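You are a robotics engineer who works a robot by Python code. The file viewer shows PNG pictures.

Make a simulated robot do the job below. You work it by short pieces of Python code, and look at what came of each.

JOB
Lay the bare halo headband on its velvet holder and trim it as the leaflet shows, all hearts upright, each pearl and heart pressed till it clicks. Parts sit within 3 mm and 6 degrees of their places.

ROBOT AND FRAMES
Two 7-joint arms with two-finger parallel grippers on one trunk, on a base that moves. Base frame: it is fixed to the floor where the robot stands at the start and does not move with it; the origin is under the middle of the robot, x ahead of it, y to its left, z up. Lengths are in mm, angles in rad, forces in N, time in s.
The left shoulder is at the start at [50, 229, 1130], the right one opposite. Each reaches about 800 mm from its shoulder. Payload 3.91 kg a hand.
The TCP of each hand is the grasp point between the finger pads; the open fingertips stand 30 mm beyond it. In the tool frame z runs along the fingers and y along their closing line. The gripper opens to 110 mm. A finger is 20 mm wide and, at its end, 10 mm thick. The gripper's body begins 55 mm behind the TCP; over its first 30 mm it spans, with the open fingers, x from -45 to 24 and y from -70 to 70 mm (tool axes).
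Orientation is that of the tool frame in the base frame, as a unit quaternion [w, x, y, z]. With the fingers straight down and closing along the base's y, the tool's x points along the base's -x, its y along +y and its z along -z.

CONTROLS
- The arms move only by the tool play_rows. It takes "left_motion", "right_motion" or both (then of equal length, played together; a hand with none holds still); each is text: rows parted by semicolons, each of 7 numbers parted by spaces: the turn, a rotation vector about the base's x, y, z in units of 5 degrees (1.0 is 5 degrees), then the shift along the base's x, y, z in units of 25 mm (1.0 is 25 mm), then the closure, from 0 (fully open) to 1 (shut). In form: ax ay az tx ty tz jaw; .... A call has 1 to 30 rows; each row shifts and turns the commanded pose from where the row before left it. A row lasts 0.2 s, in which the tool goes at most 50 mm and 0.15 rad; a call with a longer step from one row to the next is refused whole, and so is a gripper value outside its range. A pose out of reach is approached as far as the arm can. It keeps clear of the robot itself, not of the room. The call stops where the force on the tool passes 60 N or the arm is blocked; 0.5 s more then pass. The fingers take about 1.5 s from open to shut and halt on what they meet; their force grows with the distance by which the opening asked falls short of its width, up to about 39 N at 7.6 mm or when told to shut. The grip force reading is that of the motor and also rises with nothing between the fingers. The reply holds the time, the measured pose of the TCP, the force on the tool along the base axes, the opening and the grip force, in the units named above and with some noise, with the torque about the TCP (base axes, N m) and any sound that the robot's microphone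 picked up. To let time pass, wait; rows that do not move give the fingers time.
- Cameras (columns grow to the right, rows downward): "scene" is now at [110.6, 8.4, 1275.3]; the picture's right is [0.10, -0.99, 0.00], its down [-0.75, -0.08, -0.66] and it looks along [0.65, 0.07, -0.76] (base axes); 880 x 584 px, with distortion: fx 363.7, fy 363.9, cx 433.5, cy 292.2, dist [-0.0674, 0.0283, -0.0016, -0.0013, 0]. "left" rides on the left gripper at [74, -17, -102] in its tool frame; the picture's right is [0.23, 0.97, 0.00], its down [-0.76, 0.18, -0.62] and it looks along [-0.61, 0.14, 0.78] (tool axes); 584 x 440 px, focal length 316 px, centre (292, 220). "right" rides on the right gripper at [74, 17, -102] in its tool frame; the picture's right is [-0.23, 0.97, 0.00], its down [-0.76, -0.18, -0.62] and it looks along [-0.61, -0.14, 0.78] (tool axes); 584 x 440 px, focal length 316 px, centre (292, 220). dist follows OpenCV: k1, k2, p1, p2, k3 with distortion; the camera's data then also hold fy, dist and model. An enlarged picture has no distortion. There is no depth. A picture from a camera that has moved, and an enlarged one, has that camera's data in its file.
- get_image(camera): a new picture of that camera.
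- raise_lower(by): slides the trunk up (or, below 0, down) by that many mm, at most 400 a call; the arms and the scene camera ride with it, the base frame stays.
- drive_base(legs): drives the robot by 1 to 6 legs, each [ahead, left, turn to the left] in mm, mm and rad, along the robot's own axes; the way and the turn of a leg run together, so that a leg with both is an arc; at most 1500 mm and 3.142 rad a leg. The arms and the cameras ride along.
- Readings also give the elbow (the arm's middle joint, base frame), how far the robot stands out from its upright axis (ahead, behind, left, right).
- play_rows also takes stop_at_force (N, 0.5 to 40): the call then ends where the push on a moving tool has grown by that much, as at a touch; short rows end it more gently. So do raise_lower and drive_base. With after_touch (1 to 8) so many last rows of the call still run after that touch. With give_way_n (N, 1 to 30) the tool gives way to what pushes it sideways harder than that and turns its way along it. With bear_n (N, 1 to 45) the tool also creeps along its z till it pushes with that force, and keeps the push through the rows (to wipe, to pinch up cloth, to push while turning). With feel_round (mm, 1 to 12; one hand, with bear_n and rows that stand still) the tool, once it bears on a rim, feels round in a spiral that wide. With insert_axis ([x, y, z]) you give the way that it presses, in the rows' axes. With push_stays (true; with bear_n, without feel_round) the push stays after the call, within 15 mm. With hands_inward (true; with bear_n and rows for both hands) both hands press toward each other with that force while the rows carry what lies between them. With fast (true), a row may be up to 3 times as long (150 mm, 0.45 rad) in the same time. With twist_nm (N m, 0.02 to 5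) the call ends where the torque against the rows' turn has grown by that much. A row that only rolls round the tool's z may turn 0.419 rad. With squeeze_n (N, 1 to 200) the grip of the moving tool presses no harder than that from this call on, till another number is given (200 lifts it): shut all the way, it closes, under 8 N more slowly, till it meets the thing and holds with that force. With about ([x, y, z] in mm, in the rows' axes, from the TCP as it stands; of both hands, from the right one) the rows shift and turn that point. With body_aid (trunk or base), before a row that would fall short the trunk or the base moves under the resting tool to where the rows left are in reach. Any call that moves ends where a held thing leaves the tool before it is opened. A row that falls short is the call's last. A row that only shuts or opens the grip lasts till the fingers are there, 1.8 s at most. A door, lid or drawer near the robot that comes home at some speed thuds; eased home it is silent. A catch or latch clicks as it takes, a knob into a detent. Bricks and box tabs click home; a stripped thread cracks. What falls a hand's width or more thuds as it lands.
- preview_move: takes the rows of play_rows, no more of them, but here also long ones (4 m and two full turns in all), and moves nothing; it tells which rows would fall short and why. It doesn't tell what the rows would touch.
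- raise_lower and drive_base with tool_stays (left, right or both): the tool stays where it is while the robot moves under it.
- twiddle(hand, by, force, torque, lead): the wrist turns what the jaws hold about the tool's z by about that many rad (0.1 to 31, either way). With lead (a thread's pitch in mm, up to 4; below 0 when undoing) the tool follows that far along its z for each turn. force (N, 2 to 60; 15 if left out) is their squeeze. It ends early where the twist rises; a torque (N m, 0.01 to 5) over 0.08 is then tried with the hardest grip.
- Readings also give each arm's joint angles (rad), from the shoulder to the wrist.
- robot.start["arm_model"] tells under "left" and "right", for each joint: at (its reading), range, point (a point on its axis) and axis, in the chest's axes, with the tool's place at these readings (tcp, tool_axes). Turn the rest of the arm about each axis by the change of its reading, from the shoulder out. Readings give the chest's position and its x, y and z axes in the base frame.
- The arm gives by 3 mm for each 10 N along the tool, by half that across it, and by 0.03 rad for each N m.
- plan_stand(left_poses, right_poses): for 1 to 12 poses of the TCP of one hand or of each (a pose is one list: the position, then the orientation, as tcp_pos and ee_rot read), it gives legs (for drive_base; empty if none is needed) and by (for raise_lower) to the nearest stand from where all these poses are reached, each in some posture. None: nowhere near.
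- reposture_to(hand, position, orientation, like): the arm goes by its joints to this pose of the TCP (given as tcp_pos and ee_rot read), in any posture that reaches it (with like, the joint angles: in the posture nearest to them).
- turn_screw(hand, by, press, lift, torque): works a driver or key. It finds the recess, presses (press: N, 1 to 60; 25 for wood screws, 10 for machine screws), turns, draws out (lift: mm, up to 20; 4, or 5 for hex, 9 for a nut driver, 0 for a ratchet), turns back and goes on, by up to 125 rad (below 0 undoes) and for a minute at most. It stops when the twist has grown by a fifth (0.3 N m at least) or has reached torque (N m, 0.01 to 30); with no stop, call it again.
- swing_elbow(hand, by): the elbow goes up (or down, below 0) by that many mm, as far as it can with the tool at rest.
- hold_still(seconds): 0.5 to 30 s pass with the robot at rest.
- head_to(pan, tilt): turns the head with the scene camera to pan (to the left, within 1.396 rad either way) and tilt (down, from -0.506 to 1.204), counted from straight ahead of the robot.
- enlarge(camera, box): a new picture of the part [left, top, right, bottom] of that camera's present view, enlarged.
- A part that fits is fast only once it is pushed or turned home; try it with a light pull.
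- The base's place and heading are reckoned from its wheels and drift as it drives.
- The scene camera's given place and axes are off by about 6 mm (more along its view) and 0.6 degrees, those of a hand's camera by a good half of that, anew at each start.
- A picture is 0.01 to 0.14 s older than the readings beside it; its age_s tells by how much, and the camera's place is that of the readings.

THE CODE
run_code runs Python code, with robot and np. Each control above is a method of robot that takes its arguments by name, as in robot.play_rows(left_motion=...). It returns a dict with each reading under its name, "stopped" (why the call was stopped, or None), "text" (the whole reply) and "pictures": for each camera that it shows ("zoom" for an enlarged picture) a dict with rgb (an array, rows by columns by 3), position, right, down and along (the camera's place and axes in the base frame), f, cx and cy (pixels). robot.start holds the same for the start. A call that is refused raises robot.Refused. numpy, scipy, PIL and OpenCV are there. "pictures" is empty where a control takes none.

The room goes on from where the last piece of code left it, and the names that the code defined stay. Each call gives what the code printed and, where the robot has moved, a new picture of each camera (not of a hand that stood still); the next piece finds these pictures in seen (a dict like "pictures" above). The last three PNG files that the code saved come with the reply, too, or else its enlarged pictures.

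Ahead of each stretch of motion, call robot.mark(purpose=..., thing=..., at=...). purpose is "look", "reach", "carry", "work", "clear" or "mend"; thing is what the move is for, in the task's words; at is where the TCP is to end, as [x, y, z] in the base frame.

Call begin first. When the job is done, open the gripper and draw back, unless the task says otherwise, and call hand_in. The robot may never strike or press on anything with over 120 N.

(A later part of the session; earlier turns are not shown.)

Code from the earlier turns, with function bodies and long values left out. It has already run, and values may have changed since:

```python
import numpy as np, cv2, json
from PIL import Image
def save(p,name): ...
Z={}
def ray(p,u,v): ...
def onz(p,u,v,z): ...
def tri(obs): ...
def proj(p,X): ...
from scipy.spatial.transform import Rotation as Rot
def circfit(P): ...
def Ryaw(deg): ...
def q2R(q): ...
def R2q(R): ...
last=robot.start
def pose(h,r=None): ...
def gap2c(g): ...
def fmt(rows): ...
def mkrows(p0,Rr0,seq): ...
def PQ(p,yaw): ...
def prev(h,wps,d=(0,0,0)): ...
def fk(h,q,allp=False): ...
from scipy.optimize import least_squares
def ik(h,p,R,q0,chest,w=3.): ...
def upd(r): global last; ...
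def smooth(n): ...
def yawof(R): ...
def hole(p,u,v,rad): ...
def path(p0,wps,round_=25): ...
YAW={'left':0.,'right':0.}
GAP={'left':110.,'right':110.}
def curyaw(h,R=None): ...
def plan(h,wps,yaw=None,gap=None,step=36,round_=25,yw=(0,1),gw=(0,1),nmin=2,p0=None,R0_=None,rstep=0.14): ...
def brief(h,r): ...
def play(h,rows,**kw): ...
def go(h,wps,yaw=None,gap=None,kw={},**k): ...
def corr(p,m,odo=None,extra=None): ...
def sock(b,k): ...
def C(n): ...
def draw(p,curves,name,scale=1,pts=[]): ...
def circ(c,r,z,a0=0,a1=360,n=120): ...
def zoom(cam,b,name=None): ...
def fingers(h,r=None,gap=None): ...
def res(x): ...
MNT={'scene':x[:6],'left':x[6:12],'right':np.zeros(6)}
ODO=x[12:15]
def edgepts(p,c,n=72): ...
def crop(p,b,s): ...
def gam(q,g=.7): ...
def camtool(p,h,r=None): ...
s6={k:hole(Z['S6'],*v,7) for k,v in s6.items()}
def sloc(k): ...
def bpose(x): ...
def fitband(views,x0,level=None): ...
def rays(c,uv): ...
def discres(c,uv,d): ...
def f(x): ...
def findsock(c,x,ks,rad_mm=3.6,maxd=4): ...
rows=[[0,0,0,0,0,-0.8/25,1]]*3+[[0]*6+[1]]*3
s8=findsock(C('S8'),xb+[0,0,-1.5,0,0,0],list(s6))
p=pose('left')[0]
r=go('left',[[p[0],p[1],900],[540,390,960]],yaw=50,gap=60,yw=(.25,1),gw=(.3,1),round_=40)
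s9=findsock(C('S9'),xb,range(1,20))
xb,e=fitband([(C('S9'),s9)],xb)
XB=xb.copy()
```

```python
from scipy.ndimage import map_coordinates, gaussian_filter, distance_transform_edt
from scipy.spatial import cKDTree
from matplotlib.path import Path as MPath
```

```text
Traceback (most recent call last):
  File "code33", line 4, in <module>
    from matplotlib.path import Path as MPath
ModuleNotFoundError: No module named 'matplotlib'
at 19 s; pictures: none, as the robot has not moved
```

```python
from scipy.ndimage import map_coordinates, gaussian_filter, distance_transform_edt
from scipy.spatial import cKDTree
def heartpoly(n=200):
    t=np.linspace(0,2*np.pi,n,endpoint=False)
    return np.c_[13*np.cos(t)-5*np.cos(2*t)-2*np.cos(3*t)-np.cos(4*t),16*np.sin(t)**3]/32   # x = up, unit width
def mksdf(poly):
    N=1601;S=N/2.4;im=np.zeros((N,N),np.uint8)
    cv2.fillPoly(im,[np.round((poly*S+(N-1)/2)*16).astype(np.int32)],1,cv2.LINE_8,4)
    sd=(distance_transform_edt(im==0)-distance_transform_edt(im==1))/S
    return lambda P: map_coordinates(sd,[P[...,1]*S+(N-1)/2,P[...,0]*S+(N-1)/2],order=1,mode='nearest')
HP=heartpoly();HS=mksdf(HP)
def score(im,kind):
    im=gaussian_filter(np.asarray(im).astype(float),(0.6,0.6,0));R,G,B=im[...,0],im[...,1],im[...,2];s=R+G+B+10
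    if kind=='red': return (R-1.95*G+.3*B)/s
    if kind=='blue': return (B-R)/s+0.03
    if kind=='pink': return (B-.72*G)/s
    if kind=='purple': return (B-.95*G)/s
    if kind=='white': return (B-.56*R)/s
def contour(c,kind,uv):
    sc=score(c['rgb'],kind);up=4
    H,W=sc.shape
    m=(sc>0).astype(np.uint8);n,lab=cv2.connectedComponents(m)
    u,v=int(round(uv[0])),int(round(uv[1]))
    if not(0<=u<W and 0<=v<H) or lab[v,u]==0: return None
    ys,xs=np.nonzero(lab==lab[v,u]);x0,x1,y0,y1=max(xs.min()-3,0),min(xs.max()+4,W),max(ys.min()-3,0),min(ys.max()+4,H)
    keep=cv2.dilate((lab==lab[v,u]).astype(np.uint8),np.ones((3,3)))
    s2=np.where(keep>0,sc,-.1)[y0:y1,x0:x1]
    big=cv2.resize(s2,None,fx=up,fy=up,interpolation=cv2.INTER_LINEAR)>0
    cs,_=cv2.findContours(big.astype(np.uint8),cv2.RETR_EXTERNAL,cv2.CHAIN_APPROX_NONE)
    q=max(cs,key=len)[:,0,:].astype(float);q=(q+.5)/up-.5+[x0,y0]
    q=q[(q[:,0]>1)&(q[:,1]>1)&(q[:,0]<W-2)&(q[:,1]<H-2)]
    return q[::max(1,len(q)//90)]
def heartres(c,uv,x,y,ztop,ang,W,T,off=0.):
    o,D=rays(c,uv);zs=np.linspace(ztop-T,ztop,9)
    P=o[:2]+D[None,:,:2]*((zs[:,None]-o[2])/D[None,:,2])[...,None]-[x,y]
    a=np.radians(ang);Q=P@np.array([[np.cos(a),-np.sin(a)],[np.sin(a),np.cos(a)]])
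    Q[...,0]-=off
    return (HS(Q/W)*W).min(0)
def sphres(c,uv,X,r):
    o,D=rays(c,uv);D=D/np.linalg.norm(D,axis=1)[:,None];w=np.array(X)-o
    return np.linalg.norm(w-(D@w)[:,None]*D,axis=1)-r
# row 0 is the far row, column 0 the left one
KIND={(0,0):'purple',(0,1):'red',(0,2):'pink',(0,3):'red',(1,0):'blue',(1,1):'red',(1,2):'red',(1,3):'purple',(2,0):'red',(2,1):'blue',(2,2):'white',(2,3):'white',(3,1):'red',(3,2):'pink',(3,3):'white',(4,0):'blue',(4,1):'blue',(4,2):'pink',(4,3):'pink'}
t9={(0,0):(183,45),(0,1):(283,59),(0,2):(397,70),(0,3):(495,85),(1,0):(196,123),(1,1):(308,140),(1,2):(420,154),(1,3):(534,166),(2,0):(217,214),(2,1):(331,229),(2,2):(458,241),(2,3):(581,258),(3,1):(362,331),(3,2):(497,350),(3,3):(631,367),(4,0):(259,431),(4,1):(394,453),(4,2):(542,474),(4,3):(685,496)}
print(tri([(C('T9'),232,322),(C('tray'),224,327),(C('Rh1'),418,93),(C('Th1'),58,112),(C('Rtray'),463,201)]))
for k in KIND: print(k,KIND[k],onz(C('T9'),*t9[k],793))
```

```text
(array([ 546.54, -170.8 ,  777.15]), [1.28, 0.34, 1.54, 1.34, 1.4])
(0, 0) purple [ 719.53 -176.97  793.  ]
(0, 1) red [ 714.68 -234.33  793.  ]
(0, 2) pink [ 713.24 -299.52  793.  ]
(0, 3) red [ 707.64 -352.98  793.  ]
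(1, 0) blue [ 660.03 -171.79  793.  ]
(1, 1) red [ 654.67 -231.94  793.  ]
(1, 2) red [ 651.55 -291.33  793.  ]
(1, 3) purple [ 650.01 -351.19  793.  ]
(2, 0) red [ 599.37 -169.58  793.  ]
(2, 1) blue [ 596.44 -227.29  793.  ]
(2, 2) white [ 596.17 -291.26  793.  ]
(2, 3) white [ 592.6 -350.8  793. ]
(3, 1) red [ 538.41 -224.9   793.  ]
(3, 2) pink [ 535.23 -287.02  793.  ]
(3, 3) white [ 533.13 -347.66  793.  ]
(4, 0) blue [ 482.03 -161.61  793.  ]
(4, 1) blue [ 478.28 -220.14  793.  ]
(4, 2) pink [ 475.71 -283.15  793.  ]
(4, 3) pink [ 472.51 -342.2   793.  ]
at 19 s; pictures: none, as the robot has not moved
```

```python
def gpos(g,k):
    a=np.radians(g[2]);u=np.array([np.cos(a),np.sin(a)]);v=np.array([-u[1],u[0]])
    return g[:2]+g[3]*((2-k[0])*u+(1.5-k[1])*v)
g0=np.array([598,-262.,-3.2,60.])
VW={'tray':'s1','T9':'s2','Th1':'s2','Th2':'s2','Rtray':'r1','Rt9':'r2','Rh1':'r2'}
CT=[]
for n in VW:
    c=C(n)
    for k in KIND:
        uv=proj(c,[*gpos(g0,k),789])[0];q=contour(c,KIND[k],uv)
        H,W=c['rgb'].shape[:2]
        if q is None or len(q)<20: continue
        sc=c['f']/np.linalg.norm(np.array([*gpos(g0,k),789])-c['position'])
        if np.ptp(q,axis=0).max()>45*sc or q[:,0].min()<3 or q[:,1].min()<3 or q[:,0].max()>W-4 or q[:,1].max()>H-4: continue
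        if (n,k) in [('T9',(0,2)),('Rtray',(0,3)),('Rtray',(1,0)),('Rtray',(1,1)),('Rtray',(1,2)),('Rtray',(1,3)),('Rt9',(0,3))]: continue
        CT.append((n,k,q))
for n in VW: print(n,[k for m,k,q in CT if m==n])
HK=[k for k in KIND if KIND[k] in('red','blue')]
ANG={}
for k in HK:
    q=[q for m,kk,q in CT if m=='T9' and kk==k][0];best=None
    for a in range(-180,180,30):
        s=least_squares(lambda x:heartres(C('T9'),q,x[0],x[1],788,x[2],22,8),[*gpos(g0,k),a])
        if best is None or s.cost<best.cost: best=s
    ANG[k]=(best.x[2]+180)%360-180;print(k,best.x,best.fun.std())
im=np.ascontiguousarray(Z['Th2']['rgb']).astype(np.uint8).copy()
for m,k,q in CT:
    if m=='Th2':
        for a in q: im[int(round(a[1])),int(round(a[0]))]=(0,255,0)
Image.fromarray(im).save('o1.png')
```

```text
tray [(0, 0), (0, 1), (0, 3), (1, 0), (1, 1), (1, 2), (1, 3), (2, 0), (2, 1), (2, 2), (3, 1), (3, 2), (4, 0), (4, 1), (4, 2), (4, 3)]
T9 [(0, 0), (0, 1), (0, 3), (1, 0), (1, 1), (1, 2), (1, 3), (2, 0), (2, 1), (2, 2), (3, 1), (3, 2), (4, 0), (4, 1), (4, 2)]
Th1 [(3, 1), (3, 2), (4, 0), (4, 1), (4, 2)]
Th2 [(1, 2), (1, 3), (2, 1), (2, 2), (3, 1), (3, 2)]
Rtray [(2, 0), (2, 1), (2, 2), (2, 3), (3, 1), (3, 2), (3, 3), (4, 0), (4, 1), (4, 2), (4, 3)]
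Rt9 [(0, 0), (0, 1), (1, 0), (1, 1), (1, 2), (2, 0), (2, 1), (2, 2), (3, 1), (3, 2), (4, 2), (4, 3)]
Rh1 [(2, 0), (2, 1), (3, 1)]
(0, 1) [ 721.76 -239.17   -3.83] 0.43224484752481396
(0, 3) [ 713.16 -358.84  176.48] 0.4007127783927534
(1, 0) [ 664.7  -175.89   36.94] 0.3001165359511066
(1, 1) [ 660.13 -236.    176.95] 0.32939594746946127
(1, 2) [ 657.31 -296.23  -93.25] 0.28175996600631786
(2, 0) [ 604.11 -173.36  -93.34] 0.22264290714979196
(2, 1) [ 600.94 -232.2    86.87] 0.37325199828713723
(3, 1) [ 541.46 -229.3    -3.36] 0.30821045917233925
(4, 0) [ 484.49 -166.03   37.52] 0.2903062338436964
(4, 1) [ 480.83 -225.47   86.55] 0.37501298886593704
at 19 s; pictures: o1.png
```

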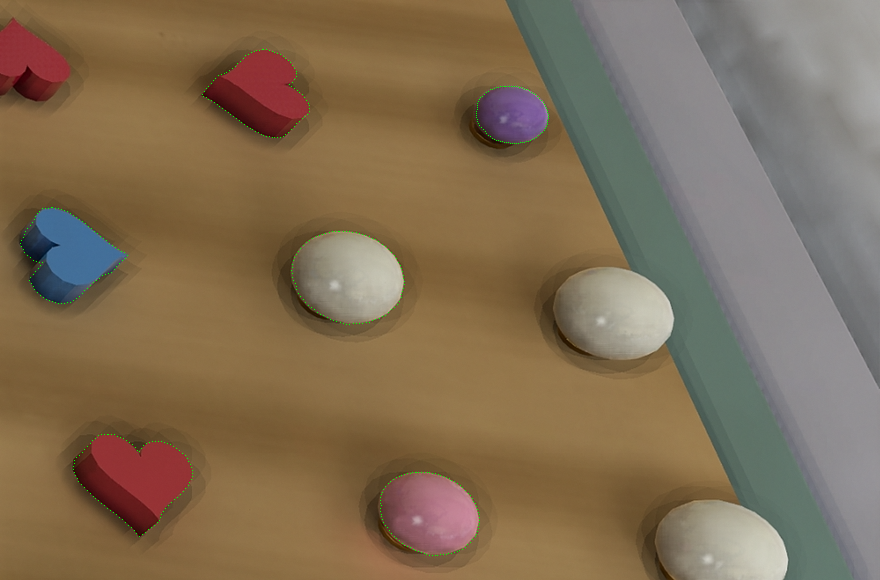

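```python
PK=['purple','pink','white'];ST=['s1','s2','r1','r2']
HO=[('T9',(232,322)),('tray',(224,327)),('Rh1',(418.4,93)),('Th1',(58.5,112)),('Rtray',(463,201))]
def unpack(x):
    return dict(g=x[:4],zt=x[4],W=x[5],T=x[6],hz=x[7],off=x[8],pr=x[9:12],pz=x[12:15],ang=x[15:25],m=x[25:31],E=x[31:55].reshape(4,6),d=x[55:].reshape(-1,2))
KL=list(KIND)
def f(x,det=False):
    P=unpack(x);Cc={n:corr(Z[n],P['m'] if Z[n]['cam']=='right' else MNT['scene'],ODO,P['E'][ST.index(VW[n])]) for n in VW};r=[]
    for n,k,q in CT:
        xy=gpos(P['g'],k)+P['d'][KL.index(k)];q=q[::2]
        if k in HK: e=heartres(Cc[n],q,*xy,P['zt']+P['hz'],P['ang'][HK.index(k)],P['W'],P['T'],P['off'])
        else: i=PK.index(KIND[k]);e=sphres(Cc[n],q,[*xy,P['zt']+P['pz'][i]],P['pr'][i])
        r.append(e/.5)
    if det: return r
    for n,uv in HO: r.append((proj(Cc[n],[*gpos(P['g'],(3,0)),P['zt']])[0]-uv)/.7)
    r+=[P['m']/[2,2,3.5,.25,.25,.25],(P['E']/np.array([[2,2,1.5,.1,.1,.15],[1,1,1,.1,.1,.1],[2,2,1,.15,.15,.15],[.7,.7,.7,.15,.15,.15]])).ravel(),P['d'].ravel()/.15]
    return np.concatenate(r)
x0=np.r_[600,-263,-3.3,60,779,22,8,8,0,7,8,10,8,9,11,[ANG[k] for k in HK],np.zeros(6+24+38)]
s=least_squares(f,x0,loss='soft_l1',diff_step=None,x_scale=1.,max_nfev=30);TP=unpack(s.x)
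sd=unpack(np.sqrt(np.diag(np.linalg.inv(s.jac.T@s.jac))))
for k in TP:
    if k!='d': print(k,np.round(TP[k],2),np.round(sd[k],2) if k not in('E',) else '')
print(TP['d'].T)
print([ (n,k,round(float(e.std()*.5),2)) for (n,k,q),e in zip(CT,f(s.x,True))])
```

```text
g [ 523.97 -200.82   -3.08   46.56] [2.08 4.2  0.09 0.26]
zt 892.39 1.76
W 17.04 0.1
T 7.16 0.07
hz 7.13 0.22
off 0.48 0.06
pr [5.7  7.02 8.55] [0.04 0.04 0.06]
pz [6.9  7.9  9.54] [0.25 0.25 0.26]
ang [ -2.69 177.72  37.15 177.23 -94.03 -93.14  86.72  -3.08  37.38  87.05] [0.72 0.79 0.67 0.61 0.54 0.46 0.42 0.41 0.59 0.56]
m [ 29.05 -20.97 -61.76  -0.01   0.     0.33] [4.04 1.72 1.59 0.12 0.13 0.13]
E [[ 35.04   2.45   0.11  -0.22   0.06   0.07]
 [ -0.06 -16.24   0.04  -0.27   0.15   0.  ]
 [ 35.66  20.01  -0.29   0.02  -0.    -0.04]
 [ -0.61   0.06   0.09   0.03  -0.01  -0.02]] 
[[-0.06  0.12  0.    0.05  0.07  0.1   0.12 -0.13  0.05  0.06 -0.16  0.    0.1  -0.11 -0.1   0.03  0.02 -0.09 -0.05]
 [ 0.01  0.06 -0.    0.05 -0.05  0.02  0.04  0.05  0.   -0.01  0.04  0.01 -0.   -0.02  0.03 -0.03 -0.03 -0.01  0.03]]
[('tray', (0, 0), 0.19), ('tray', (0, 1), 0.14), ('tray', (0, 3), 0.12), ('tray', (1, 0), 0.17), ('tray', (1, 1), 0.13), ('tray', (1, 2), 0.21), ('tray', (1, 3), 0.06), ('tray', (2, 0), 0.15), ('tray', (2, 1), 0.16), ('tray', (2, 2), 0.1), ('tray', (3, 1), 0.19), ('tray', (3, 2), 0.14), ('tray', (4, 0), 0.14), ('tray', (4, 1), 0.13), ('tray', (4, 2), 0.1), ('tray', (4, 3), 0.1), ('T9', (0, 0), 0.07), ('T9', (0, 1), 0.19), ('T9', (0, 3), 0.18), ('T9', (1, 0), 0.21), ('T9', (1, 1), 0.16), ('T9', (1, 2), 0.21), ('T9', (1, 3), 0.05), ('T9', (2, 0), 0.17), ('T9', (2, 1), 0.22), ('T9', (2, 2), 0.15), ('T9', (3, 1), 0.19), ('T9', (3, 2), 0.18), ('T9', (4, 0), 0.23), ('T9', (4, 1), 0.21), ('T9', (4, 2), 0.11),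 ('Th1', (3, 1), 0.17), ('Th1', (3, 2), 0.08), ('Th1', (4, 0), 0.15), ('Th1', (4, 1), 0.15), ('Th1', (4, 2), 0.07), ('Th2', (1, 2), 0.2), ('Th2', (1, 3), 0.09), ('Th2', (2, 1), 0.23), ('Th2', (2, 2), 0.09), ('Th2', (3, 1), 0.17), ('Th2', (3, 2), 0.08), ('Rtray', (2, 0), 0.15), ('Rtray', (2, 1), 0.21), ('Rtray', (2, 2), 0.1), ('Rtray', (2, 3), 0.06), ('Rtray', (3, 1), 0.19), ('Rtray', (3, 2), 0.08), ('Rtray', (3, 3), 0.06), ('Rtray', (4, 0), 0.15), ('Rtray', (4, 1), 0.15), ('Rtray', (4, 2), 0.07), ('Rtray', (4, 3), 0.06), ('Rt9', (0, 0), 0.15), ('Rt9', (0, 1), 0.21), ('Rt9', (1, 0), 0.21), ('Rt9', (1, 1), 0.2), ('Rt9', (1, 2), 0.26), ('Rt9', (2, 0), 0.2), ('Rt9', (2, 1), 0.24), ('Rt9', (2, 2), 0.15), ('Rt9', (3, 1), 0.26), ('Rt9', (3, 2), 0.11), ('Rt9', (4, 2), 0.06), ('Rt9', (4, 3), 0.12), ('Rh1', (2, 0), 0.15), ('Rh1', (2, 1), 0.17), ('Rh1', (3, 1), 0.22)]
at 19 s; pictures: none, as the robot has not moved
```

```python
def heartres(c,uv,x,y,ztop,ang,W,T,off=0.,asp=1.):
    o,D=rays(c,uv);zs=np.linspace(ztop-T,ztop,9)
    P=o[:2]+D[None,:,:2]*((zs[:,None]-o[2])/D[None,:,2])[...,None]-[x,y]
    a=np.radians(ang);Q=P@np.array([[np.cos(a),-np.sin(a)],[np.sin(a),np.cos(a)]])
    Q[...,0]=(Q[...,0]-off)/asp
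    return (HS(Q/W)*W).min(0)
def unpack(x):
    return dict(g=x[:4],zt=x[4],W=x[5],T=x[6],hz=x[7],off=x[8],pr=x[9:12],pz=x[12:15],ang=x[15:25],m=x[25:31],E=x[31:55].reshape(4,6),asp=x[55])
def f(x,det=False):
    P=unpack(x);Cc={n:corr(Z[n],P['m'] if Z[n]['cam']=='right' else MNT['scene'],ODO,P['E'][ST.index(VW[n])]) for n in VW};r=[]
    for n,k,q in CT:
        xy=gpos(P['g'],k);q=q[::2]
        if k in HK: e=heartres(Cc[n],q,*xy,P['zt']+P['hz'],P['ang'][HK.index(k)],P['W'],P['T'],P['off'],P['asp'])
        else: i=PK.index(KIND[k]);e=sphres(Cc[n],q,[*xy,P['zt']+P['pz'][i]],P['pr'][i])
        r.append(e/.6*60/P['g'][3])
    if det: return r
    for n,uv in HO: r.append((proj(Cc[n],[*gpos(P['g'],(3,0)),P['zt']])[0]-uv)/.7)
    r+=[P['m']/[2,2,3.5,.25,.25,.25],(P['E']/np.array([[2,2,1.5,.1,.1,.15],[1,1,1,.1,.1,.1],[2,2,1,.15,.15,.15],[.7,.7,.7,.15,.15,.15]])).ravel()]
    return np.concatenate(r)
x0=np.r_[600,-263,-3.3,60,779,22,9,9,0,7,9,11,9,10,12,[ANG[k] for k in HK],np.zeros(6+24),1]
s=least_squares(f,x0,max_nfev=30);TP=unpack(s.x)
sd=unpack(np.sqrt(np.diag(np.linalg.inv(s.jac.T@s.jac))))
for k in TP: print(k,np.round(TP[k],3),np.round(sd[k],2) if k not in('E',) else '')
print(np.array([e.std()*.6 for e in f(s.x,True)]))
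def heartcurves(x,y,ztop,ang,W,T,off,asp):
    a=np.radians(ang);Q=HP*W*[asp,1]+[off,0];Q=Q@np.array([[np.cos(a),np.sin(a)],[-np.sin(a),np.cos(a)]])+[x,y];Q=np.r_[Q,Q[:1]]
    return [np.c_[Q,np.full(len(Q),ztop)],np.c_[Q,np.full(len(Q),ztop-T)]]
cv=[]
for k in HK: cv+=heartcurves(*gpos(TP['g'],k),TP['zt']+TP['hz'],TP['ang'][HK.index(k)],TP['W'],TP['T'],TP['off'],TP['asp'])
draw(crop(corr(Z['Th1'],MNT['scene'],None,TP['E'][1]),[30,70,500,480],2.5),cv,'o1')
draw(corr(Z['Rh1'],TP['m'],None,TP['E'][3]),cv,'o2',2)
```

```text
g [ 599.54 -264.59   -3.06   60.14] [2.29 2.02 0.08 0.36]
zt 780.198 3.05
W 21.564 0.14
T 9.112 0.08
hz 9.198 0.21
off 0.535 0.02
pr [ 7.37  9.07 11.05] [0.05 0.06 0.07]
pz [ 8.79 10.05 12.1 ] [0.22 0.22 0.23]
ang [ -2.58 177.22  36.65 177.08 -93.2  -93.01  86.99  -2.89  37.22  87.1 ] [0.58 0.63 0.53 0.58 0.44 0.39 0.38 0.35 0.44 0.48]
m [-2.13 -1.25 -3.7   0.01 -0.02  0.29] [1.39 1.12 1.81 0.11 0.11 0.11]
E [[-0.23  0.29 -0.21 -0.24  0.06  0.08]
 [ 0.59  0.35  0.05 -0.27  0.07  0.05]
 [ 0.04  0.23  0.09  0.06  0.03 -0.05]
 [-0.27 -0.24 -0.03  0.   -0.04 -0.03]] 
asp 1.056 0.0
[0.26 0.19 0.17 0.15 0.14 0.19 0.08 0.14 0.18 0.13 0.22 0.18 0.11 0.17 0.13 0.13 0.14 0.2  0.17 0.22 0.19 0.19 0.06 0.13 0.29 0.18 0.17 0.25 0.27
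 0.27 0.14 0.13 0.12 0.13 0.19 0.09 0.16 0.14 0.29 0.14 0.12 0.11 0.15 0.17 0.13 0.1  0.22 0.11 0.08 0.17 0.13 0.11 0.08 0.23 0.26 0.23 0.27 0.26
 0.17 0.27 0.27 0.31 0.21 0.1  0.16 0.13 0.21 0.26]
at 19 s; pictures: o1.png, o2.png
```

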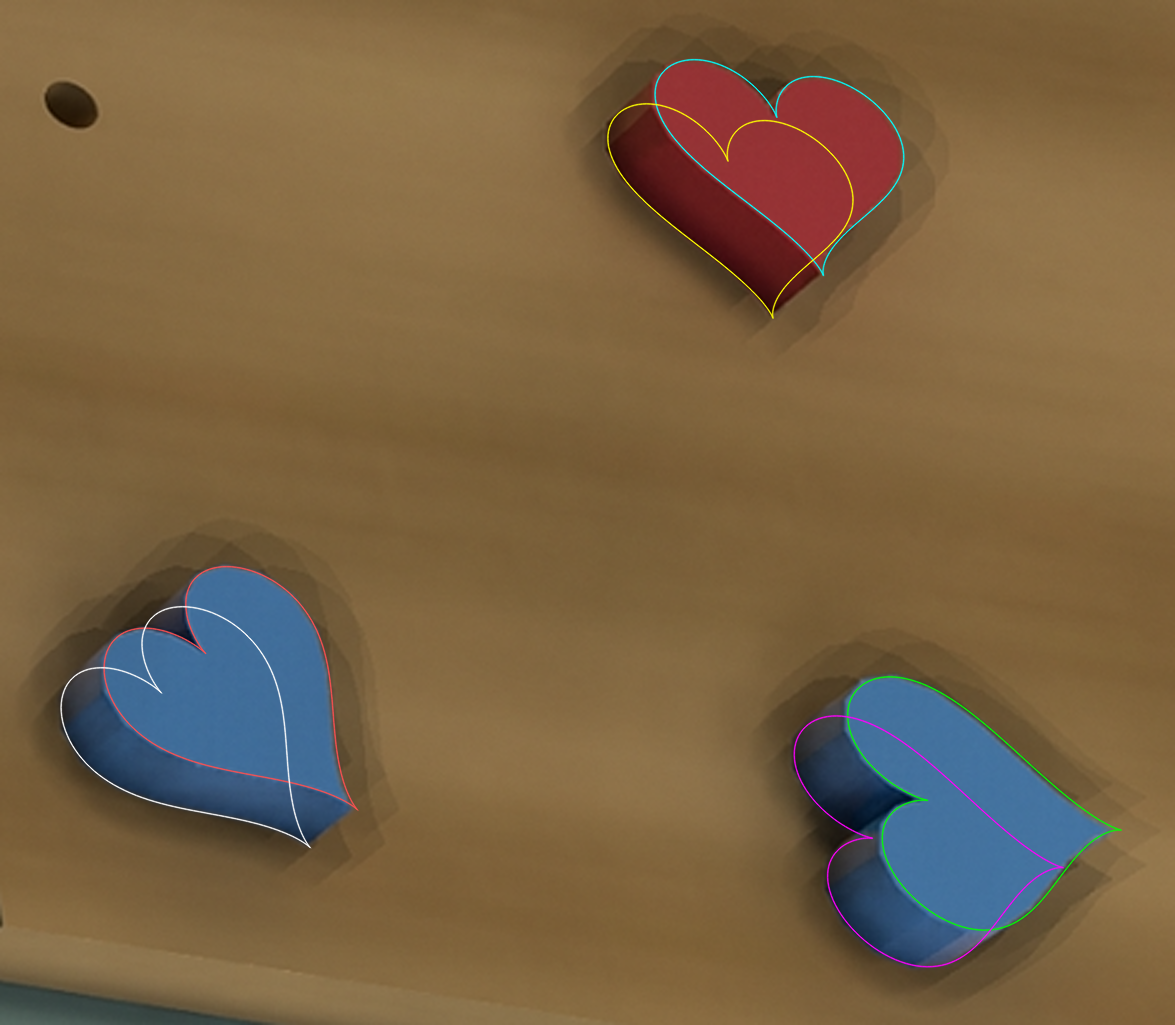

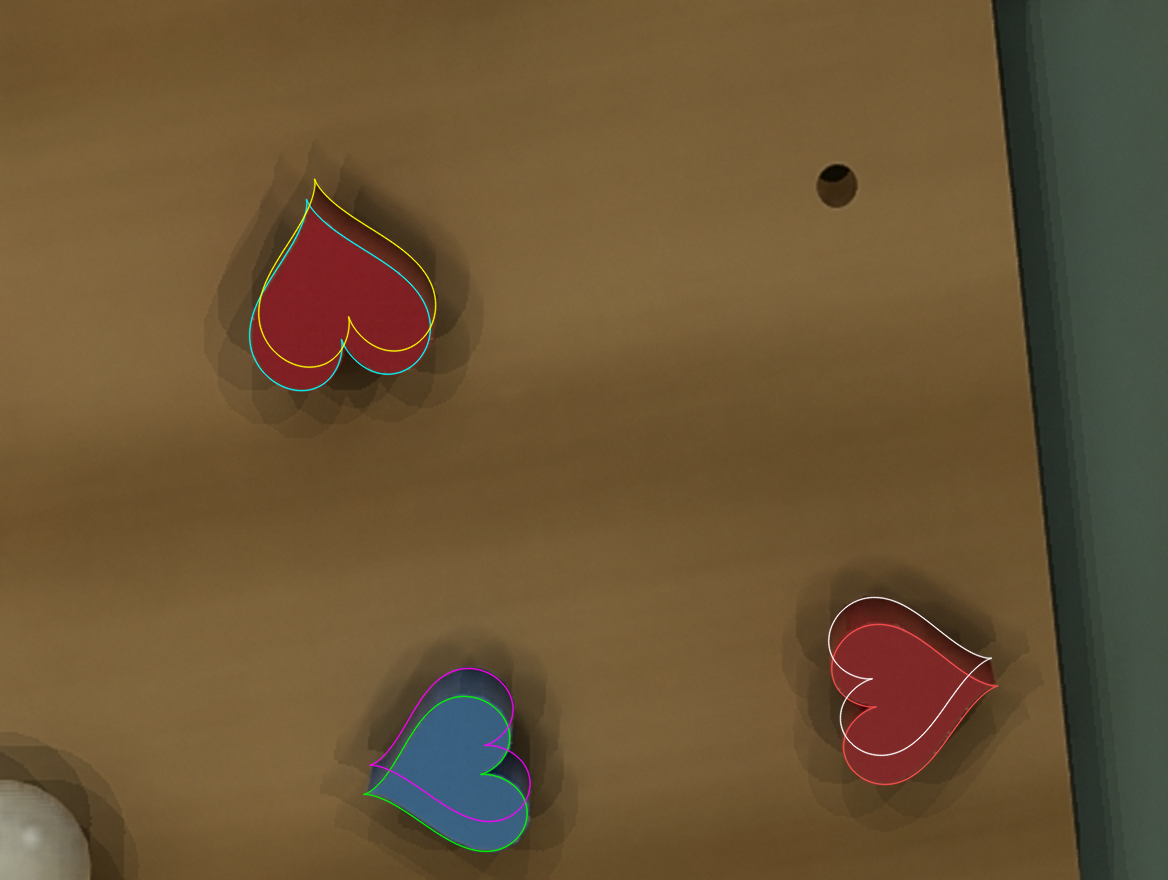

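```python
MNT['right']=TP['m'].copy()
GR=TP['g'].copy();HANG=dict(zip(HK,np.round((TP['ang']+3.06)/10)*10-3.06));print(HANG)
ch=np.array(last['chest position']);q0=np.array(last['right_joint angles'])
tgt=np.r_[gpos(GR,(3,1)),930];print(tgt)
q1,e=ik('right',tgt,Ryaw(-3),[1.7,1.1,-1.95,1.9,-1.6,1.3,-2.3],ch);print(q1,e)
for t in np.linspace(0,1,11):
    p,R,P=fk('right',q0+(q1-q0)*t,True);print(round(t,1),p+ch,R[:,2],P[3]+ch)
```

```text
{(0, 1): np.float64(-3.06), (0, 3): np.float64(176.94), (1, 0): np.float64(36.94), (1, 1): np.float64(176.94), (1, 2): np.float64(-93.06), (2, 0): np.float64(-93.06), (2, 1): np.float64(86.94), (3, 1): np.float64(-3.06), (4, 0): np.float64(36.94), (4, 1): np.float64(86.94)}
[ 541.09 -231.36  930.  ]
[ 1.8   1.27 -1.88  2.08 -1.56  1.46 -2.28] 0.007450305584318645
0.0 [ 535.34 -185.57 1028.12] [-0.  0. -1.] [ 319.04 -370.83 1314.53]
0.1 [ 529.21 -246.48 1037.17] [ 0.05 -0.01 -1.  ] [ 271.25 -393.46 1306.64]
0.2 [ 515.4  -291.6  1034.05] [ 0.08  0.01 -1.  ] [ 231.61 -412.91 1285.28]
0.3 [ 501.58 -318.42 1019.32] [ 0.09  0.06 -0.99] [ 203.9  -428.74 1254.25]
0.4 [ 493.19 -326.97  997.12] [ 0.1   0.12 -0.99] [ 190.39 -440.68 1218.39]
0.5 [ 492.29 -319.69  973.03] [ 0.09  0.18 -0.98] [ 191.52 -448.57 1183.01]
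0.6 [ 497.94 -301.02  951.89] [ 0.06  0.22 -0.97] [ 205.89 -452.44 1153.21]
0.7 [ 507.57 -276.75  936.58] [ 0.04  0.24 -0.97] [ 230.45 -452.46 1133.22]
0.8 [ 518.67 -253.23  927.93] [ 0.01  0.2  -0.98] [ 260.97 -448.9  1125.96]
0.9 [ 529.89 -236.47  925.71] [-0.01  0.13 -0.99] [ 292.53 -442.14 1132.71]
1.0 [ 541.09 -231.35  930.  ] [-0. -0. -1.] [ 320.15 -432.57 1153.04]
at 19 s; pictures: none, as the robot has not moved
```

```python
robot.mark(purpose='reach',thing='red heart',at=[*tgt[:2],812])
r=upd(robot.reposture_to(hand='right',position=[float(a) for a in tgt],orientation=[float(a) for a in R2q(Ryaw(-3.06))],like=[float(a) for a in q1]));print(r['text'])
YAW['right']=-3
```

```text
time_s: 24.1
left_tcp_pos: [540.1, 389.8, 961.5]
left_ee_rot: [0.004, -0.424, 0.905, -0.002]
left_ft_force: [0.0, 0.4, -0.2]
left_torque: [-0.02, 0.0, 0.01]
left_finger_gap: 60.1
left_grip_force: 0.1
left_joint angles: [1.943, 1.227, -1.925, 2.105, -1.471, 1.499, -1.417]
left_elbow: [322.9, 603.8, 1169.5]
right_tcp_pos: [541.9, -231.0, 930.7]
right_ee_rot: [0.0, 0.027, 1.0, -0.001]
right_ft_force: [-0.6, 0.2, 0.3]
right_torque: [0.0, -0.01, 0.03]
right_finger_gap: 110.1
right_grip_force: 0.0
right_joint angles: [1.752, 1.279, -1.812, 2.091, -1.56, 1.489, -2.278]
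right_elbow: [322.3, -433.5, 1145.1]
trunk travel left (down, up): [-352.0, 151.0]
robot x, y, heading: [165.0, 87.5, 0.002]
stands out: [438.0, 295.0, 581.0, 585.0]
chest position: [162.3, 86.1, 1129.7]
chest axes: [[1.0, 0.0041, 0.0], [-0.0041, 1.0, 0.0], [0.0, 0.0, 1.0]]
head pan, tilt: [0.103, 0.855]
at 24 s; pictures: scene, right
```

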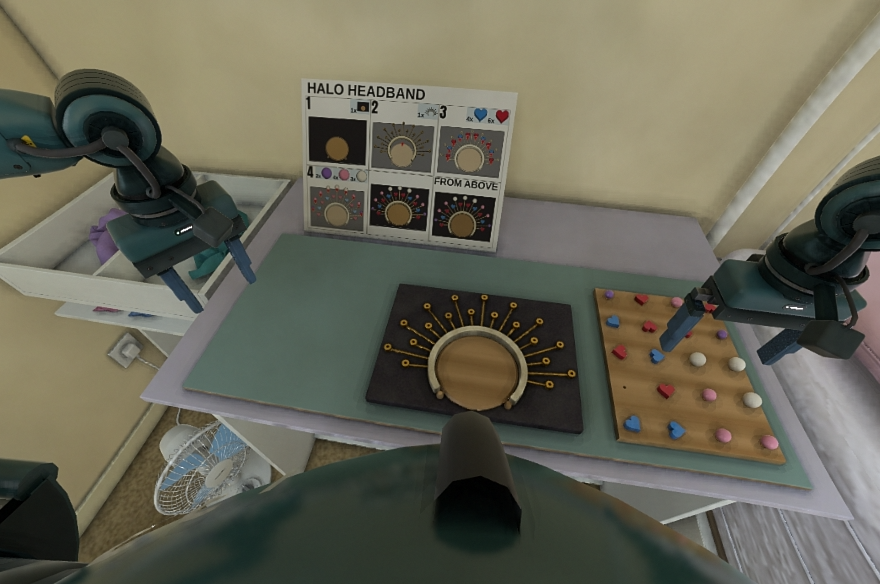

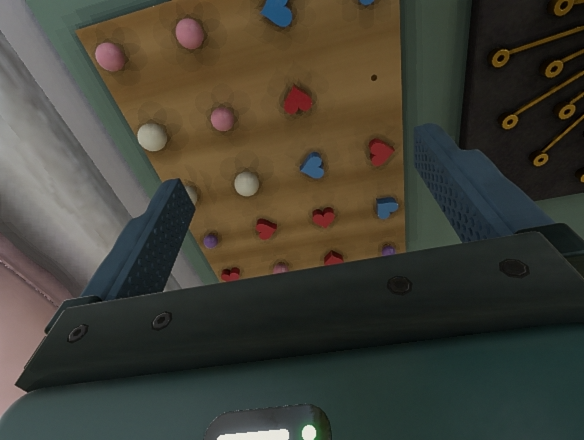

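```python
rR1=last
Z['R1a']=zoom('right',[85,0,415,290]);Z['R1b']=zoom('right',[440,0,584,190])
Z['R1f']=zoom('right',[390,105,490,205]);Z['R1g']=zoom('right',[130,160,230,260]);Z['S1f']=zoom('scene',[650,300,810,380])
print(camtool(Z['R1a'],'right'))
def hrow(h,n=1): return [[0]*6+[gap2c(GAP[h])]]*n
def go(h,wps,yaw=None,gap=None,kw={},settle=0,**k):
    rows,y1,g1=plan(h,wps,yaw,gap,**k)
    rows+=[[0]*6+[gap2c(g1)]]*settle
    r=play(h,rows,**kw);YAW[h]=y1;GAP[h]=g1;brief(h,r);return r
xy=gpos(GR,(3,1))+2*np.array([1,-.05])
r=go('right',[[*xy,838]],yaw=-3.06,gap=32,step=20,settle=2,gw=(0,.9))
rR2=r
Z['R2a']=zoom('right',[30,0,470,290],'R2a');Z['R2f']=zoom('right',[200,100,390,240],'R2f');Z['S2f']=zoom('scene',[630,340,750,420],'S2f')
print(camtool(Z['R2a'],'right'))
```

```text
[  74.67   15.89 -100.74]
t 25.9 right [ 543.3 -232.2  837.7] yaw -3.09 tilt [-0.22  0.24] gap 31.9 gf 0.1 F [0.7, -1.1, 0.2] T [0.02, 0.02, 0.01] stop None []
[  74.58   16.12 -102.33]
at 26 s; pictures: scene, right, R2a.png, R2f.png, S2f.png
```

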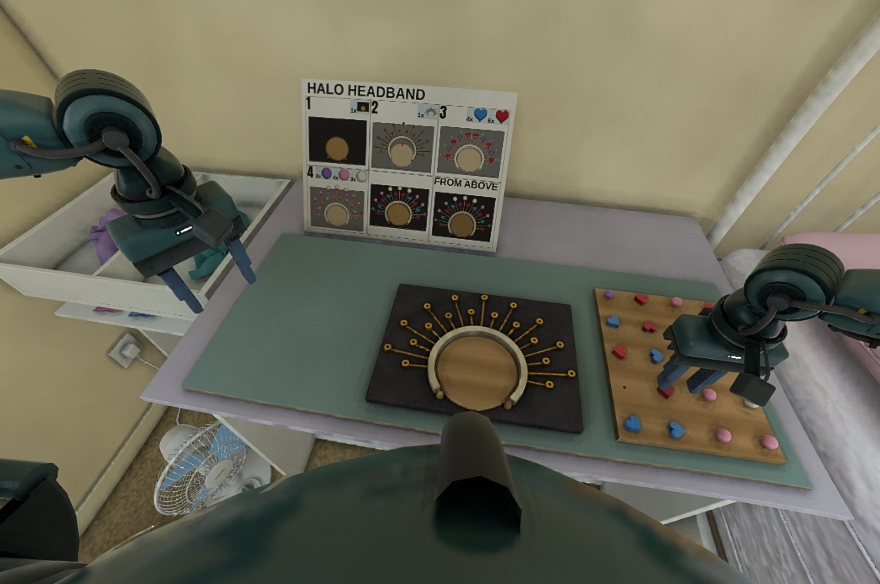

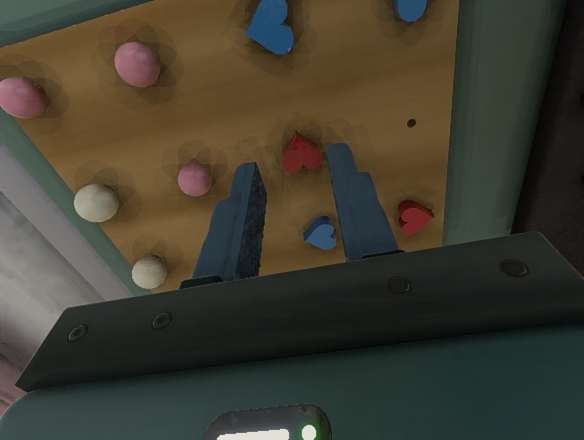

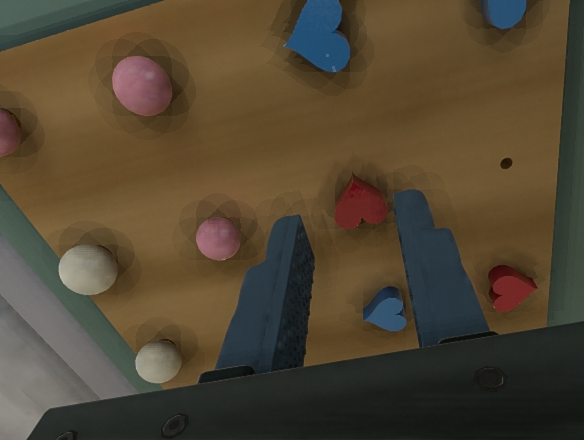

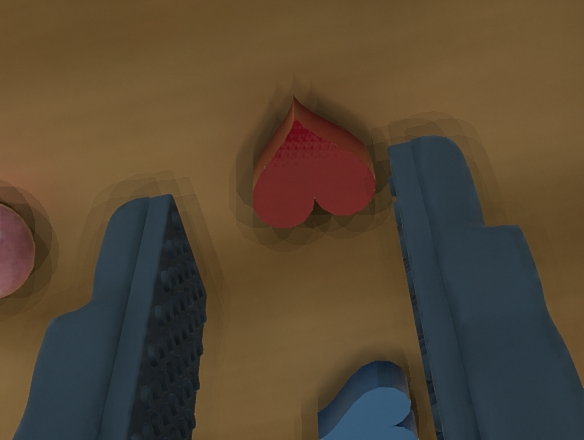

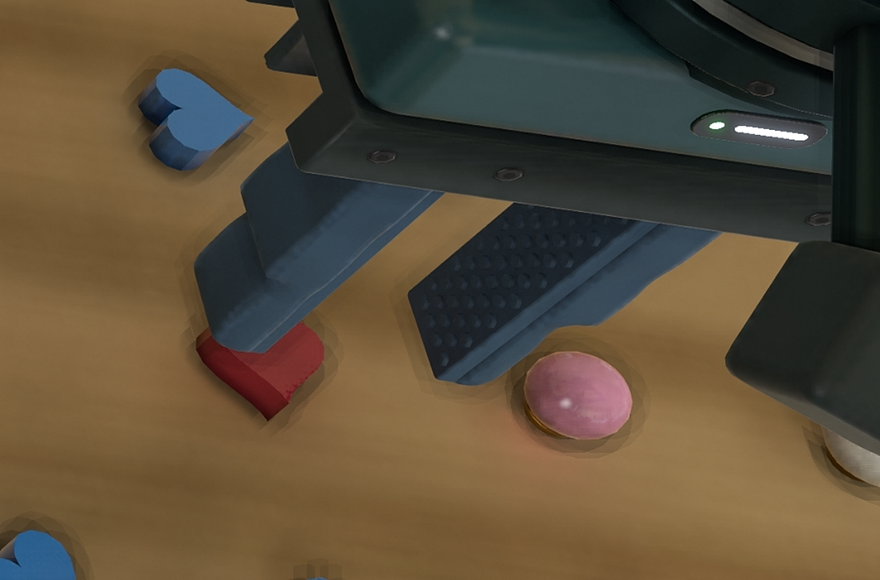

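```python
save(Z['R1f'],'o1.png');save(Z['R1g'],'o2.png');save(Z['S1f'],'o3.png')
```

```text
at 26 s; pictures: o1.png, o2.png, o3.png
```

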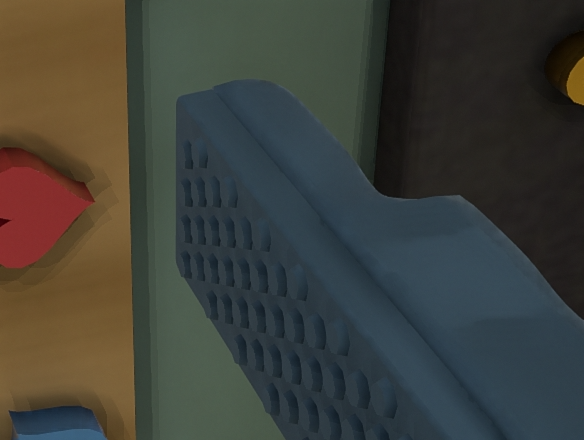

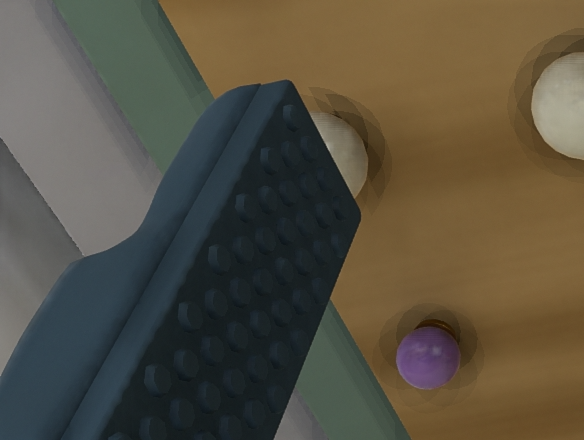

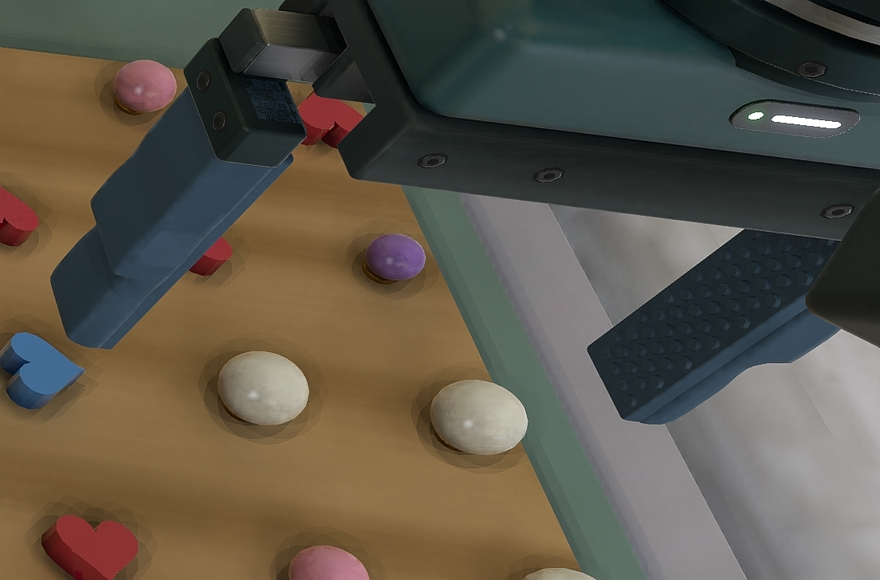

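```python
def cmat(p): return np.array([p['right'],p['down'],p['along']],float).T
NB=Rot.concatenate([pose('right',r)[1].inv()*Rot.from_matrix(cmat(p)) for r,p in [(rR1,Z['R1a']),(rR2,Z['R2a']),(robot.start,Z['Rtray'])]])
print([np.degrees((a*NB.mean().inv()).as_rotvec()) for a in NB],NB.mean().as_matrix().T*1000)
NB=NB.mean();NP=np.array([74.,17,-102])
def handcam(p,t,R,m=None):
    m=MNT['right'] if m is None else m
    B=(R*NB).as_matrix();o=t+R.apply(NP)+B@m[:3];B=B@Rot.from_rotvec(np.radians(m[3:6])).as_matrix()
    q=dict(p);q.update(position=o,right=B[:,0],down=B[:,1],along=B[:,2]);return q
def tcp_from_cam(p):
    R=Rot.from_matrix(cmat(p))*NB.inv();return np.array(p['position'])-R.apply(NP),R
def station(r,p):
    t1,R1=pose('right',r);t2,R2=tcp_from_cam(p)
    return (t1*.6+t2*.4),Rot.concatenate([R1,R2]).mean()
def pert(t,R,e): return t+e[:3],Rot.from_rotvec(np.radians(e[3:6]))*R
HW,HT,HOFF,HASP=21.55,9.05,0.53,1.056
PR=dict(purple=7.36,pink=9.04,white=11.02);PZ=dict(purple=8.7,pink=10.05,white=12.05)
ZT=780.2
def traycont(c,keys,g=None,zt=None):
    g=GR if g is None else g;zt=ZT if zt is None else zt;out=[]
    for k in keys:
        X=np.r_[gpos(g,k),zt+9];q=contour(c,KIND[k],proj(c,X)[0])
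        if q is None or len(q)<20: continue
        e=partres(c,k,q,g,zt)
        if np.percentile(np.abs(e),90)<5: out.append((k,q))
    return out
def partres(c,k,q,g,zt):
    xy=gpos(g,k)
    if k in HK: return heartres(c,q,*xy,zt+HT,HANG[k]+3.06+g[2],HW,HT,HOFF,HASP)
    return sphres(c,q,[*xy,zt+PZ[KIND[k]]],PR[KIND[k]])
STA={'R1':station(rR1,Z['R1a']),'R2':station(rR2,Z['R2a'])}
D1=[]
for n,keys in [('R1a',[(4,2),(4,3),(3,1),(3,2),(2,0),(2,1),(2,2),(1,0),(1,1),(1,2),(1,3)]),('R2a',[(4,2),(3,1),(3,2),(2,0),(2,1)])]:
    for k,q in traycont(handcam(Z[n],*STA[n[:2]]),keys): D1.append((n,k,q[::2]))
for n in ['T9','Th1','Th2']:
    D1+=[(n,k,q[::2]) for m,k,q in CT if m==n]
print([(n,k) for n,k,q in D1 if n[0]=='R'])
c=handcam(Z['R1b'],*STA['R1']);t,R=bpose(XB)
print({k:proj(c,t+R.apply(sloc(k)))[0] for k in range(12,20)})
draw(c,[],'o1',1.5,pts=[t+R.apply(sloc(k)) for k in range(10,20)])
```

```text
[array([0.04, 0.03, 0.03]), array([-0.08, -0.06, -0.03]), array([ 0.04,  0.03, -0.  ])] [[-226.93  973.91   -0.28]
 [-761.6  -177.64 -623.22]
 [-607.01 -141.22  782.04]]
[('R1a', (4, 2)), ('R1a', (4, 3)), ('R1a', (3, 1)), ('R1a', (3, 2)), ('R1a', (2, 0)), ('R1a', (2, 1)), ('R1a', (2, 2)), ('R1a', (1, 0)), ('R1a', (1, 1)), ('R1a', (1, 2)), ('R1a', (1, 3)), ('R2a', (4, 2)), ('R2a', (3, 1)), ('R2a', (3, 2)), ('R2a', (2, 0)), ('R2a', (2, 1))]
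{12: array([593.24, 408.32]), 13: array([615.62, 312.08]), 14: array([484.28, 368.82]), 15: array([545.61, 256.77]), 16: array([413.19, 280.16]), 17: array([515.93, 157.53]), 18: array([392.46, 132.12]), 19: array([539.48,   9.38])}
at 26 s; pictures: o1.png
```

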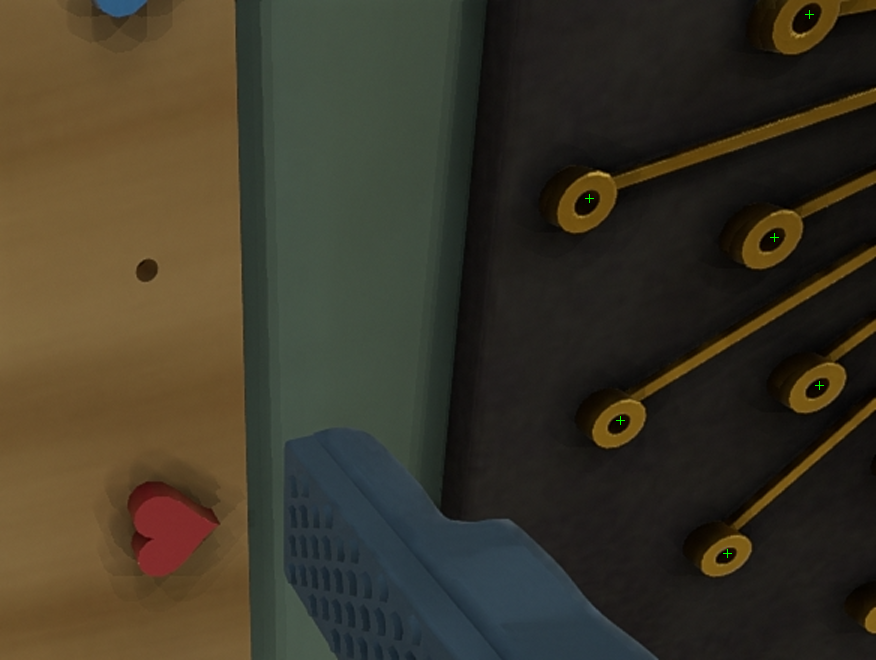

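```python
RIN,ROUT=2.5,6.0
def ringfit(c,X,search=3.0,verbose=False):
    im=np.asarray(c['rgb']).astype(float);g=gaussian_filter(np.log(im[...,0]+im[...,1]-.7*im[...,2]+25),.6);H,W=g.shape
    a=np.linspace(0,2*np.pi,48,endpoint=False);U=np.c_[np.cos(a),np.sin(a)]
    def samp(P):
        sh=P.shape[:-1];uv=proj(c,np.c_[P.reshape(-1,2),np.full(P[...,0].size,X[2])])
        v=map_coordinates(g,[uv[:,1],uv[:,0]],order=1,cval=np.nan);return v.reshape(sh)
    d=np.arange(-search,search+.01,.25);Cn=np.stack(np.meshgrid(d,d),-1).reshape(-1,2)+X[:2]
    ring=lambda r:samp(Cn[:,None]+r*U[None])
    sc=np.nan_to_num(np.clip(ring(RIN+.5)-ring(RIN-.5),-.5,.6)).mean(1)+np.nan_to_num(np.clip(ring(ROUT-.6)-ring(ROUT+.5),-.5,.6)).mean(1)
    cn=Cn[np.argmax(sc)];rr=[RIN,ROUT]
    for it in range(2):
        pts=[]
        for j,(r0,sg) in enumerate([(RIN,1),(ROUT,-1)]):
            r=r0+np.arange(-.8,.81,.04);V=samp(cn+r[None,:,None]*U[:,None]);G=sg*np.gradient(gaussian_filter(V,(0,2)),axis=1)
            for i in range(len(a)):
                if np.isnan(G[i]).any(): continue
                m=np.argmax(G[i])
                if 2<m<len(r)-3 and G[i,m]>.008:
                    w=np.clip(G[i]-G[i,m]*.5,0,None)*(np.abs(np.arange(len(r))-m)<10);pts.append((*(cn+(w@r)/w.sum()*U[i]),j))
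        if len(pts)<30: return None
        pts=np.array(pts);J=pts[:,2].astype(int)
        s=least_squares(lambda x:np.r_[np.linalg.norm(pts[:,:2]-x[:2],axis=1)-x[2:][J],(x[2:]-[RIN,ROUT])*.3],np.r_[cn,rr],loss='cauchy',f_scale=.1);cn=s.x[:2]
    good=(np.abs(s.fun[:-2])<.2).sum()
    if verbose: print(cn-X[:2],s.x[2:],good,round(sc.max(),2))
    return np.r_[cn,X[2]],good
t,R=bpose(XB)
SO=[]
for n,c,ks in [('R1b',handcam(Z['R1b'],*STA['R1']),[14,15,16,17,18]),('S9',C('S9'),range(1,20))]:
    for k in ks:
        o=ringfit(c,t+R.apply(sloc(k)),verbose=(n=='R1b' or k<4));SO.append((n,k,proj(c,o[0])[0]))
FR=[('R1f','R1',110.1,(1,1),(177,97)),('R1f','R1',110.1,(-1,1),(176,268)),('R1g','R1',110.1,(1,-1),(291,78)),('R1g','R1',110.1,(-1,-1),(362,216)),
    ('R2f','R2',31.9,(1,-1),(173,193)),('R2f','R2',31.9,(-1,-1),(207,292)),('R2f','R2',31.9,(1,1),(387.5,145.5)),
    ('S1f','R1',110.1,(1,-1),(622,419)),('S1f','R1',110.1,(-1,-1),(587,347)),('S2f','R2',31.9,(1,-1),(437,380)),('S2f','R2',31.9,(-1,-1),(407,295))]
def up2(x): return dict(g=np.r_[x[:3],60],zt=x[3],b=x[4:8],m=x[8:14],ms=x[14:20],F=x[20:23],E=x[23:35].reshape(2,6),Es=x[35:].reshape(2,6))
def f(x,det=False):
    P=up2(x);T={s_:pert(*STA[s_],P['E'][i]) for i,s_ in enumerate(['R1','R2'])}
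    def cam(n):
        if n[0]=='R': return handcam(Z[n],*T[n[:2]],P['m'])
        return corr(Z[n],P['ms'],None,{'S1f':P['Es'][0],'S2f':P['Es'][1]}.get(n))
    Cc={n:cam(n) for n in ['R1a','R1b','R1f','R1g','R2a','R2f','T9','Th1','Th2','S9','S1f','S2f']}
    r1=[partres(Cc[n],k,q,P['g'],P['zt'])/.8 for n,k,q in D1]
    r2=[(proj(Cc[n],P['b'][:3]+Rot.from_euler('z',P['b'][3],degrees=True).apply(sloc(k)))[0]-uv)/.4 for n,k,uv in SO]
    r3=[(proj(Cc[n],T[s_][0]+T[s_][1].apply([sx*P['F'][0],sy*(g/2+P['F'][1]),P['F'][2]]))[0]-uv)/1.2 for n,s_,g,(sx,sy),uv in FR]
    if det: return r1,r2,r3
    return np.concatenate(r1+r2+r3+[P['m']/[2,2,3.5,.25,.25,.25],(P['ms']-MNT['scene'])/[2,2,2,.2,.2,.2],(P['F']-[9.7,.7,29.8])/[.5,.5,.2],(P['E']/[.5,.5,.5,.1,.1,.1]).ravel(),(P['Es']/[.7,.7,.7,.05,.05,.05]).ravel()])
x0=np.r_[GR[:3],ZT,XB[[0,1,2,5]],MNT['right'],MNT['scene'],9.7,.7,29.8,np.zeros(24)]
s=least_squares(f,x0);P=up2(s.x);sd=up2(np.sqrt(np.diag(np.linalg.inv(s.jac.T@s.jac))))
for k in P: print(k,P[k],sd[k] if k[0]!='E' else '')
r1,r2,r3=f(s.x,True);print(np.array([np.sqrt((e**2).mean())*.8 for e in r1]));print(np.array(r2).T*.4);print(np.array(r3).T*1.2)
```

```text
[ 0.59 -0.07] [2.09 5.66] 94 1.2
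[ 0.52 -0.22] [2.14 5.65] 95 1.19
[ 0.72 -0.23] [2.15 5.63] 95 1.18
[ 0.51 -0.32] [2.18 5.62] 94 1.17
[ 0.64 -0.36] [2.2  5.61] 96 1.18
[ 0.04 -0.01] [2.2  5.61] 95 1.19
[ 0.02 -0.01] [2.18 5.61] 93 1.19
[ 0.02 -0.03] [2.17 5.62] 95 1.2
g [ 602.36 -262.85   -2.82   60.  ] [ 0.43  0.38  0.09 60.  ]
zt 781.0269337467091 0.5667482459584059
b [547.53  54.78 794.54  -3.17] [0.61 0.39 0.58 0.09]
m [-1.4   0.71 -2.18  0.05  0.01  0.13] [0.3  0.3  0.47 0.1  0.1  0.06]
ms [ 2.31 -1.34 -1.44  0.    0.13 -0.49] [0.61 0.66 0.7  0.04 0.06 0.07]
F [ 9.72  0.68 29.81] [0.06 0.14 0.2 ]
E [[ 0.26  0.26 -0.07 -0.02 -0.01 -0.03]
 [-0.44 -0.28  0.05  0.03  0.01 -0.  ]] 
Es [[ 0.07  0.23 -0.15  0.01  0.    0.01]
 [ 0.32  0.24  0.04  0.01 -0.02  0.01]] 
[0.07 0.14 0.38 0.12 0.19 0.23 0.22 0.29 0.2  0.24 0.25 0.11 0.32 0.15 0.16 0.21 0.09 0.25 0.2  0.22 0.2  0.19 0.06 0.16 0.29 0.18 0.17 0.25 0.28
 0.28 0.15 0.12 0.21 0.14 0.2  0.17 0.15 0.17 0.3  0.19 0.11 0.2 ]
[[-0.18  0.08 -0.07  0.13 -0.11 -0.11 -0.12 -0.14 -0.11 -0.03 -0.12 -0.03 -0.06 -0.05 -0.05 -0.07  0.02 -0.03 -0.    0.06  0.07  0.08  0.13  0.11]
 [ 0.22  0.06  0.07  0.06  0.07 -0.   -0.08 -0.05 -0.08 -0.08 -0.02 -0.06  0.    0.04  0.08  0.09  0.07  0.12  0.09  0.08  0.06  0.07  0.11  0.09]]
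[[ 0.11  0.15 -0.69  0.47 -0.34  0.56 -0.47  0.75 -0.92 -0.62  0.51]
 [ 0.61 -1.8  -0.41 -1.46 -0.21  3.46  1.13  0.08 -0.07  0.67 -0.86]]
at 26 s; pictures: none, as the robot has not moved
```

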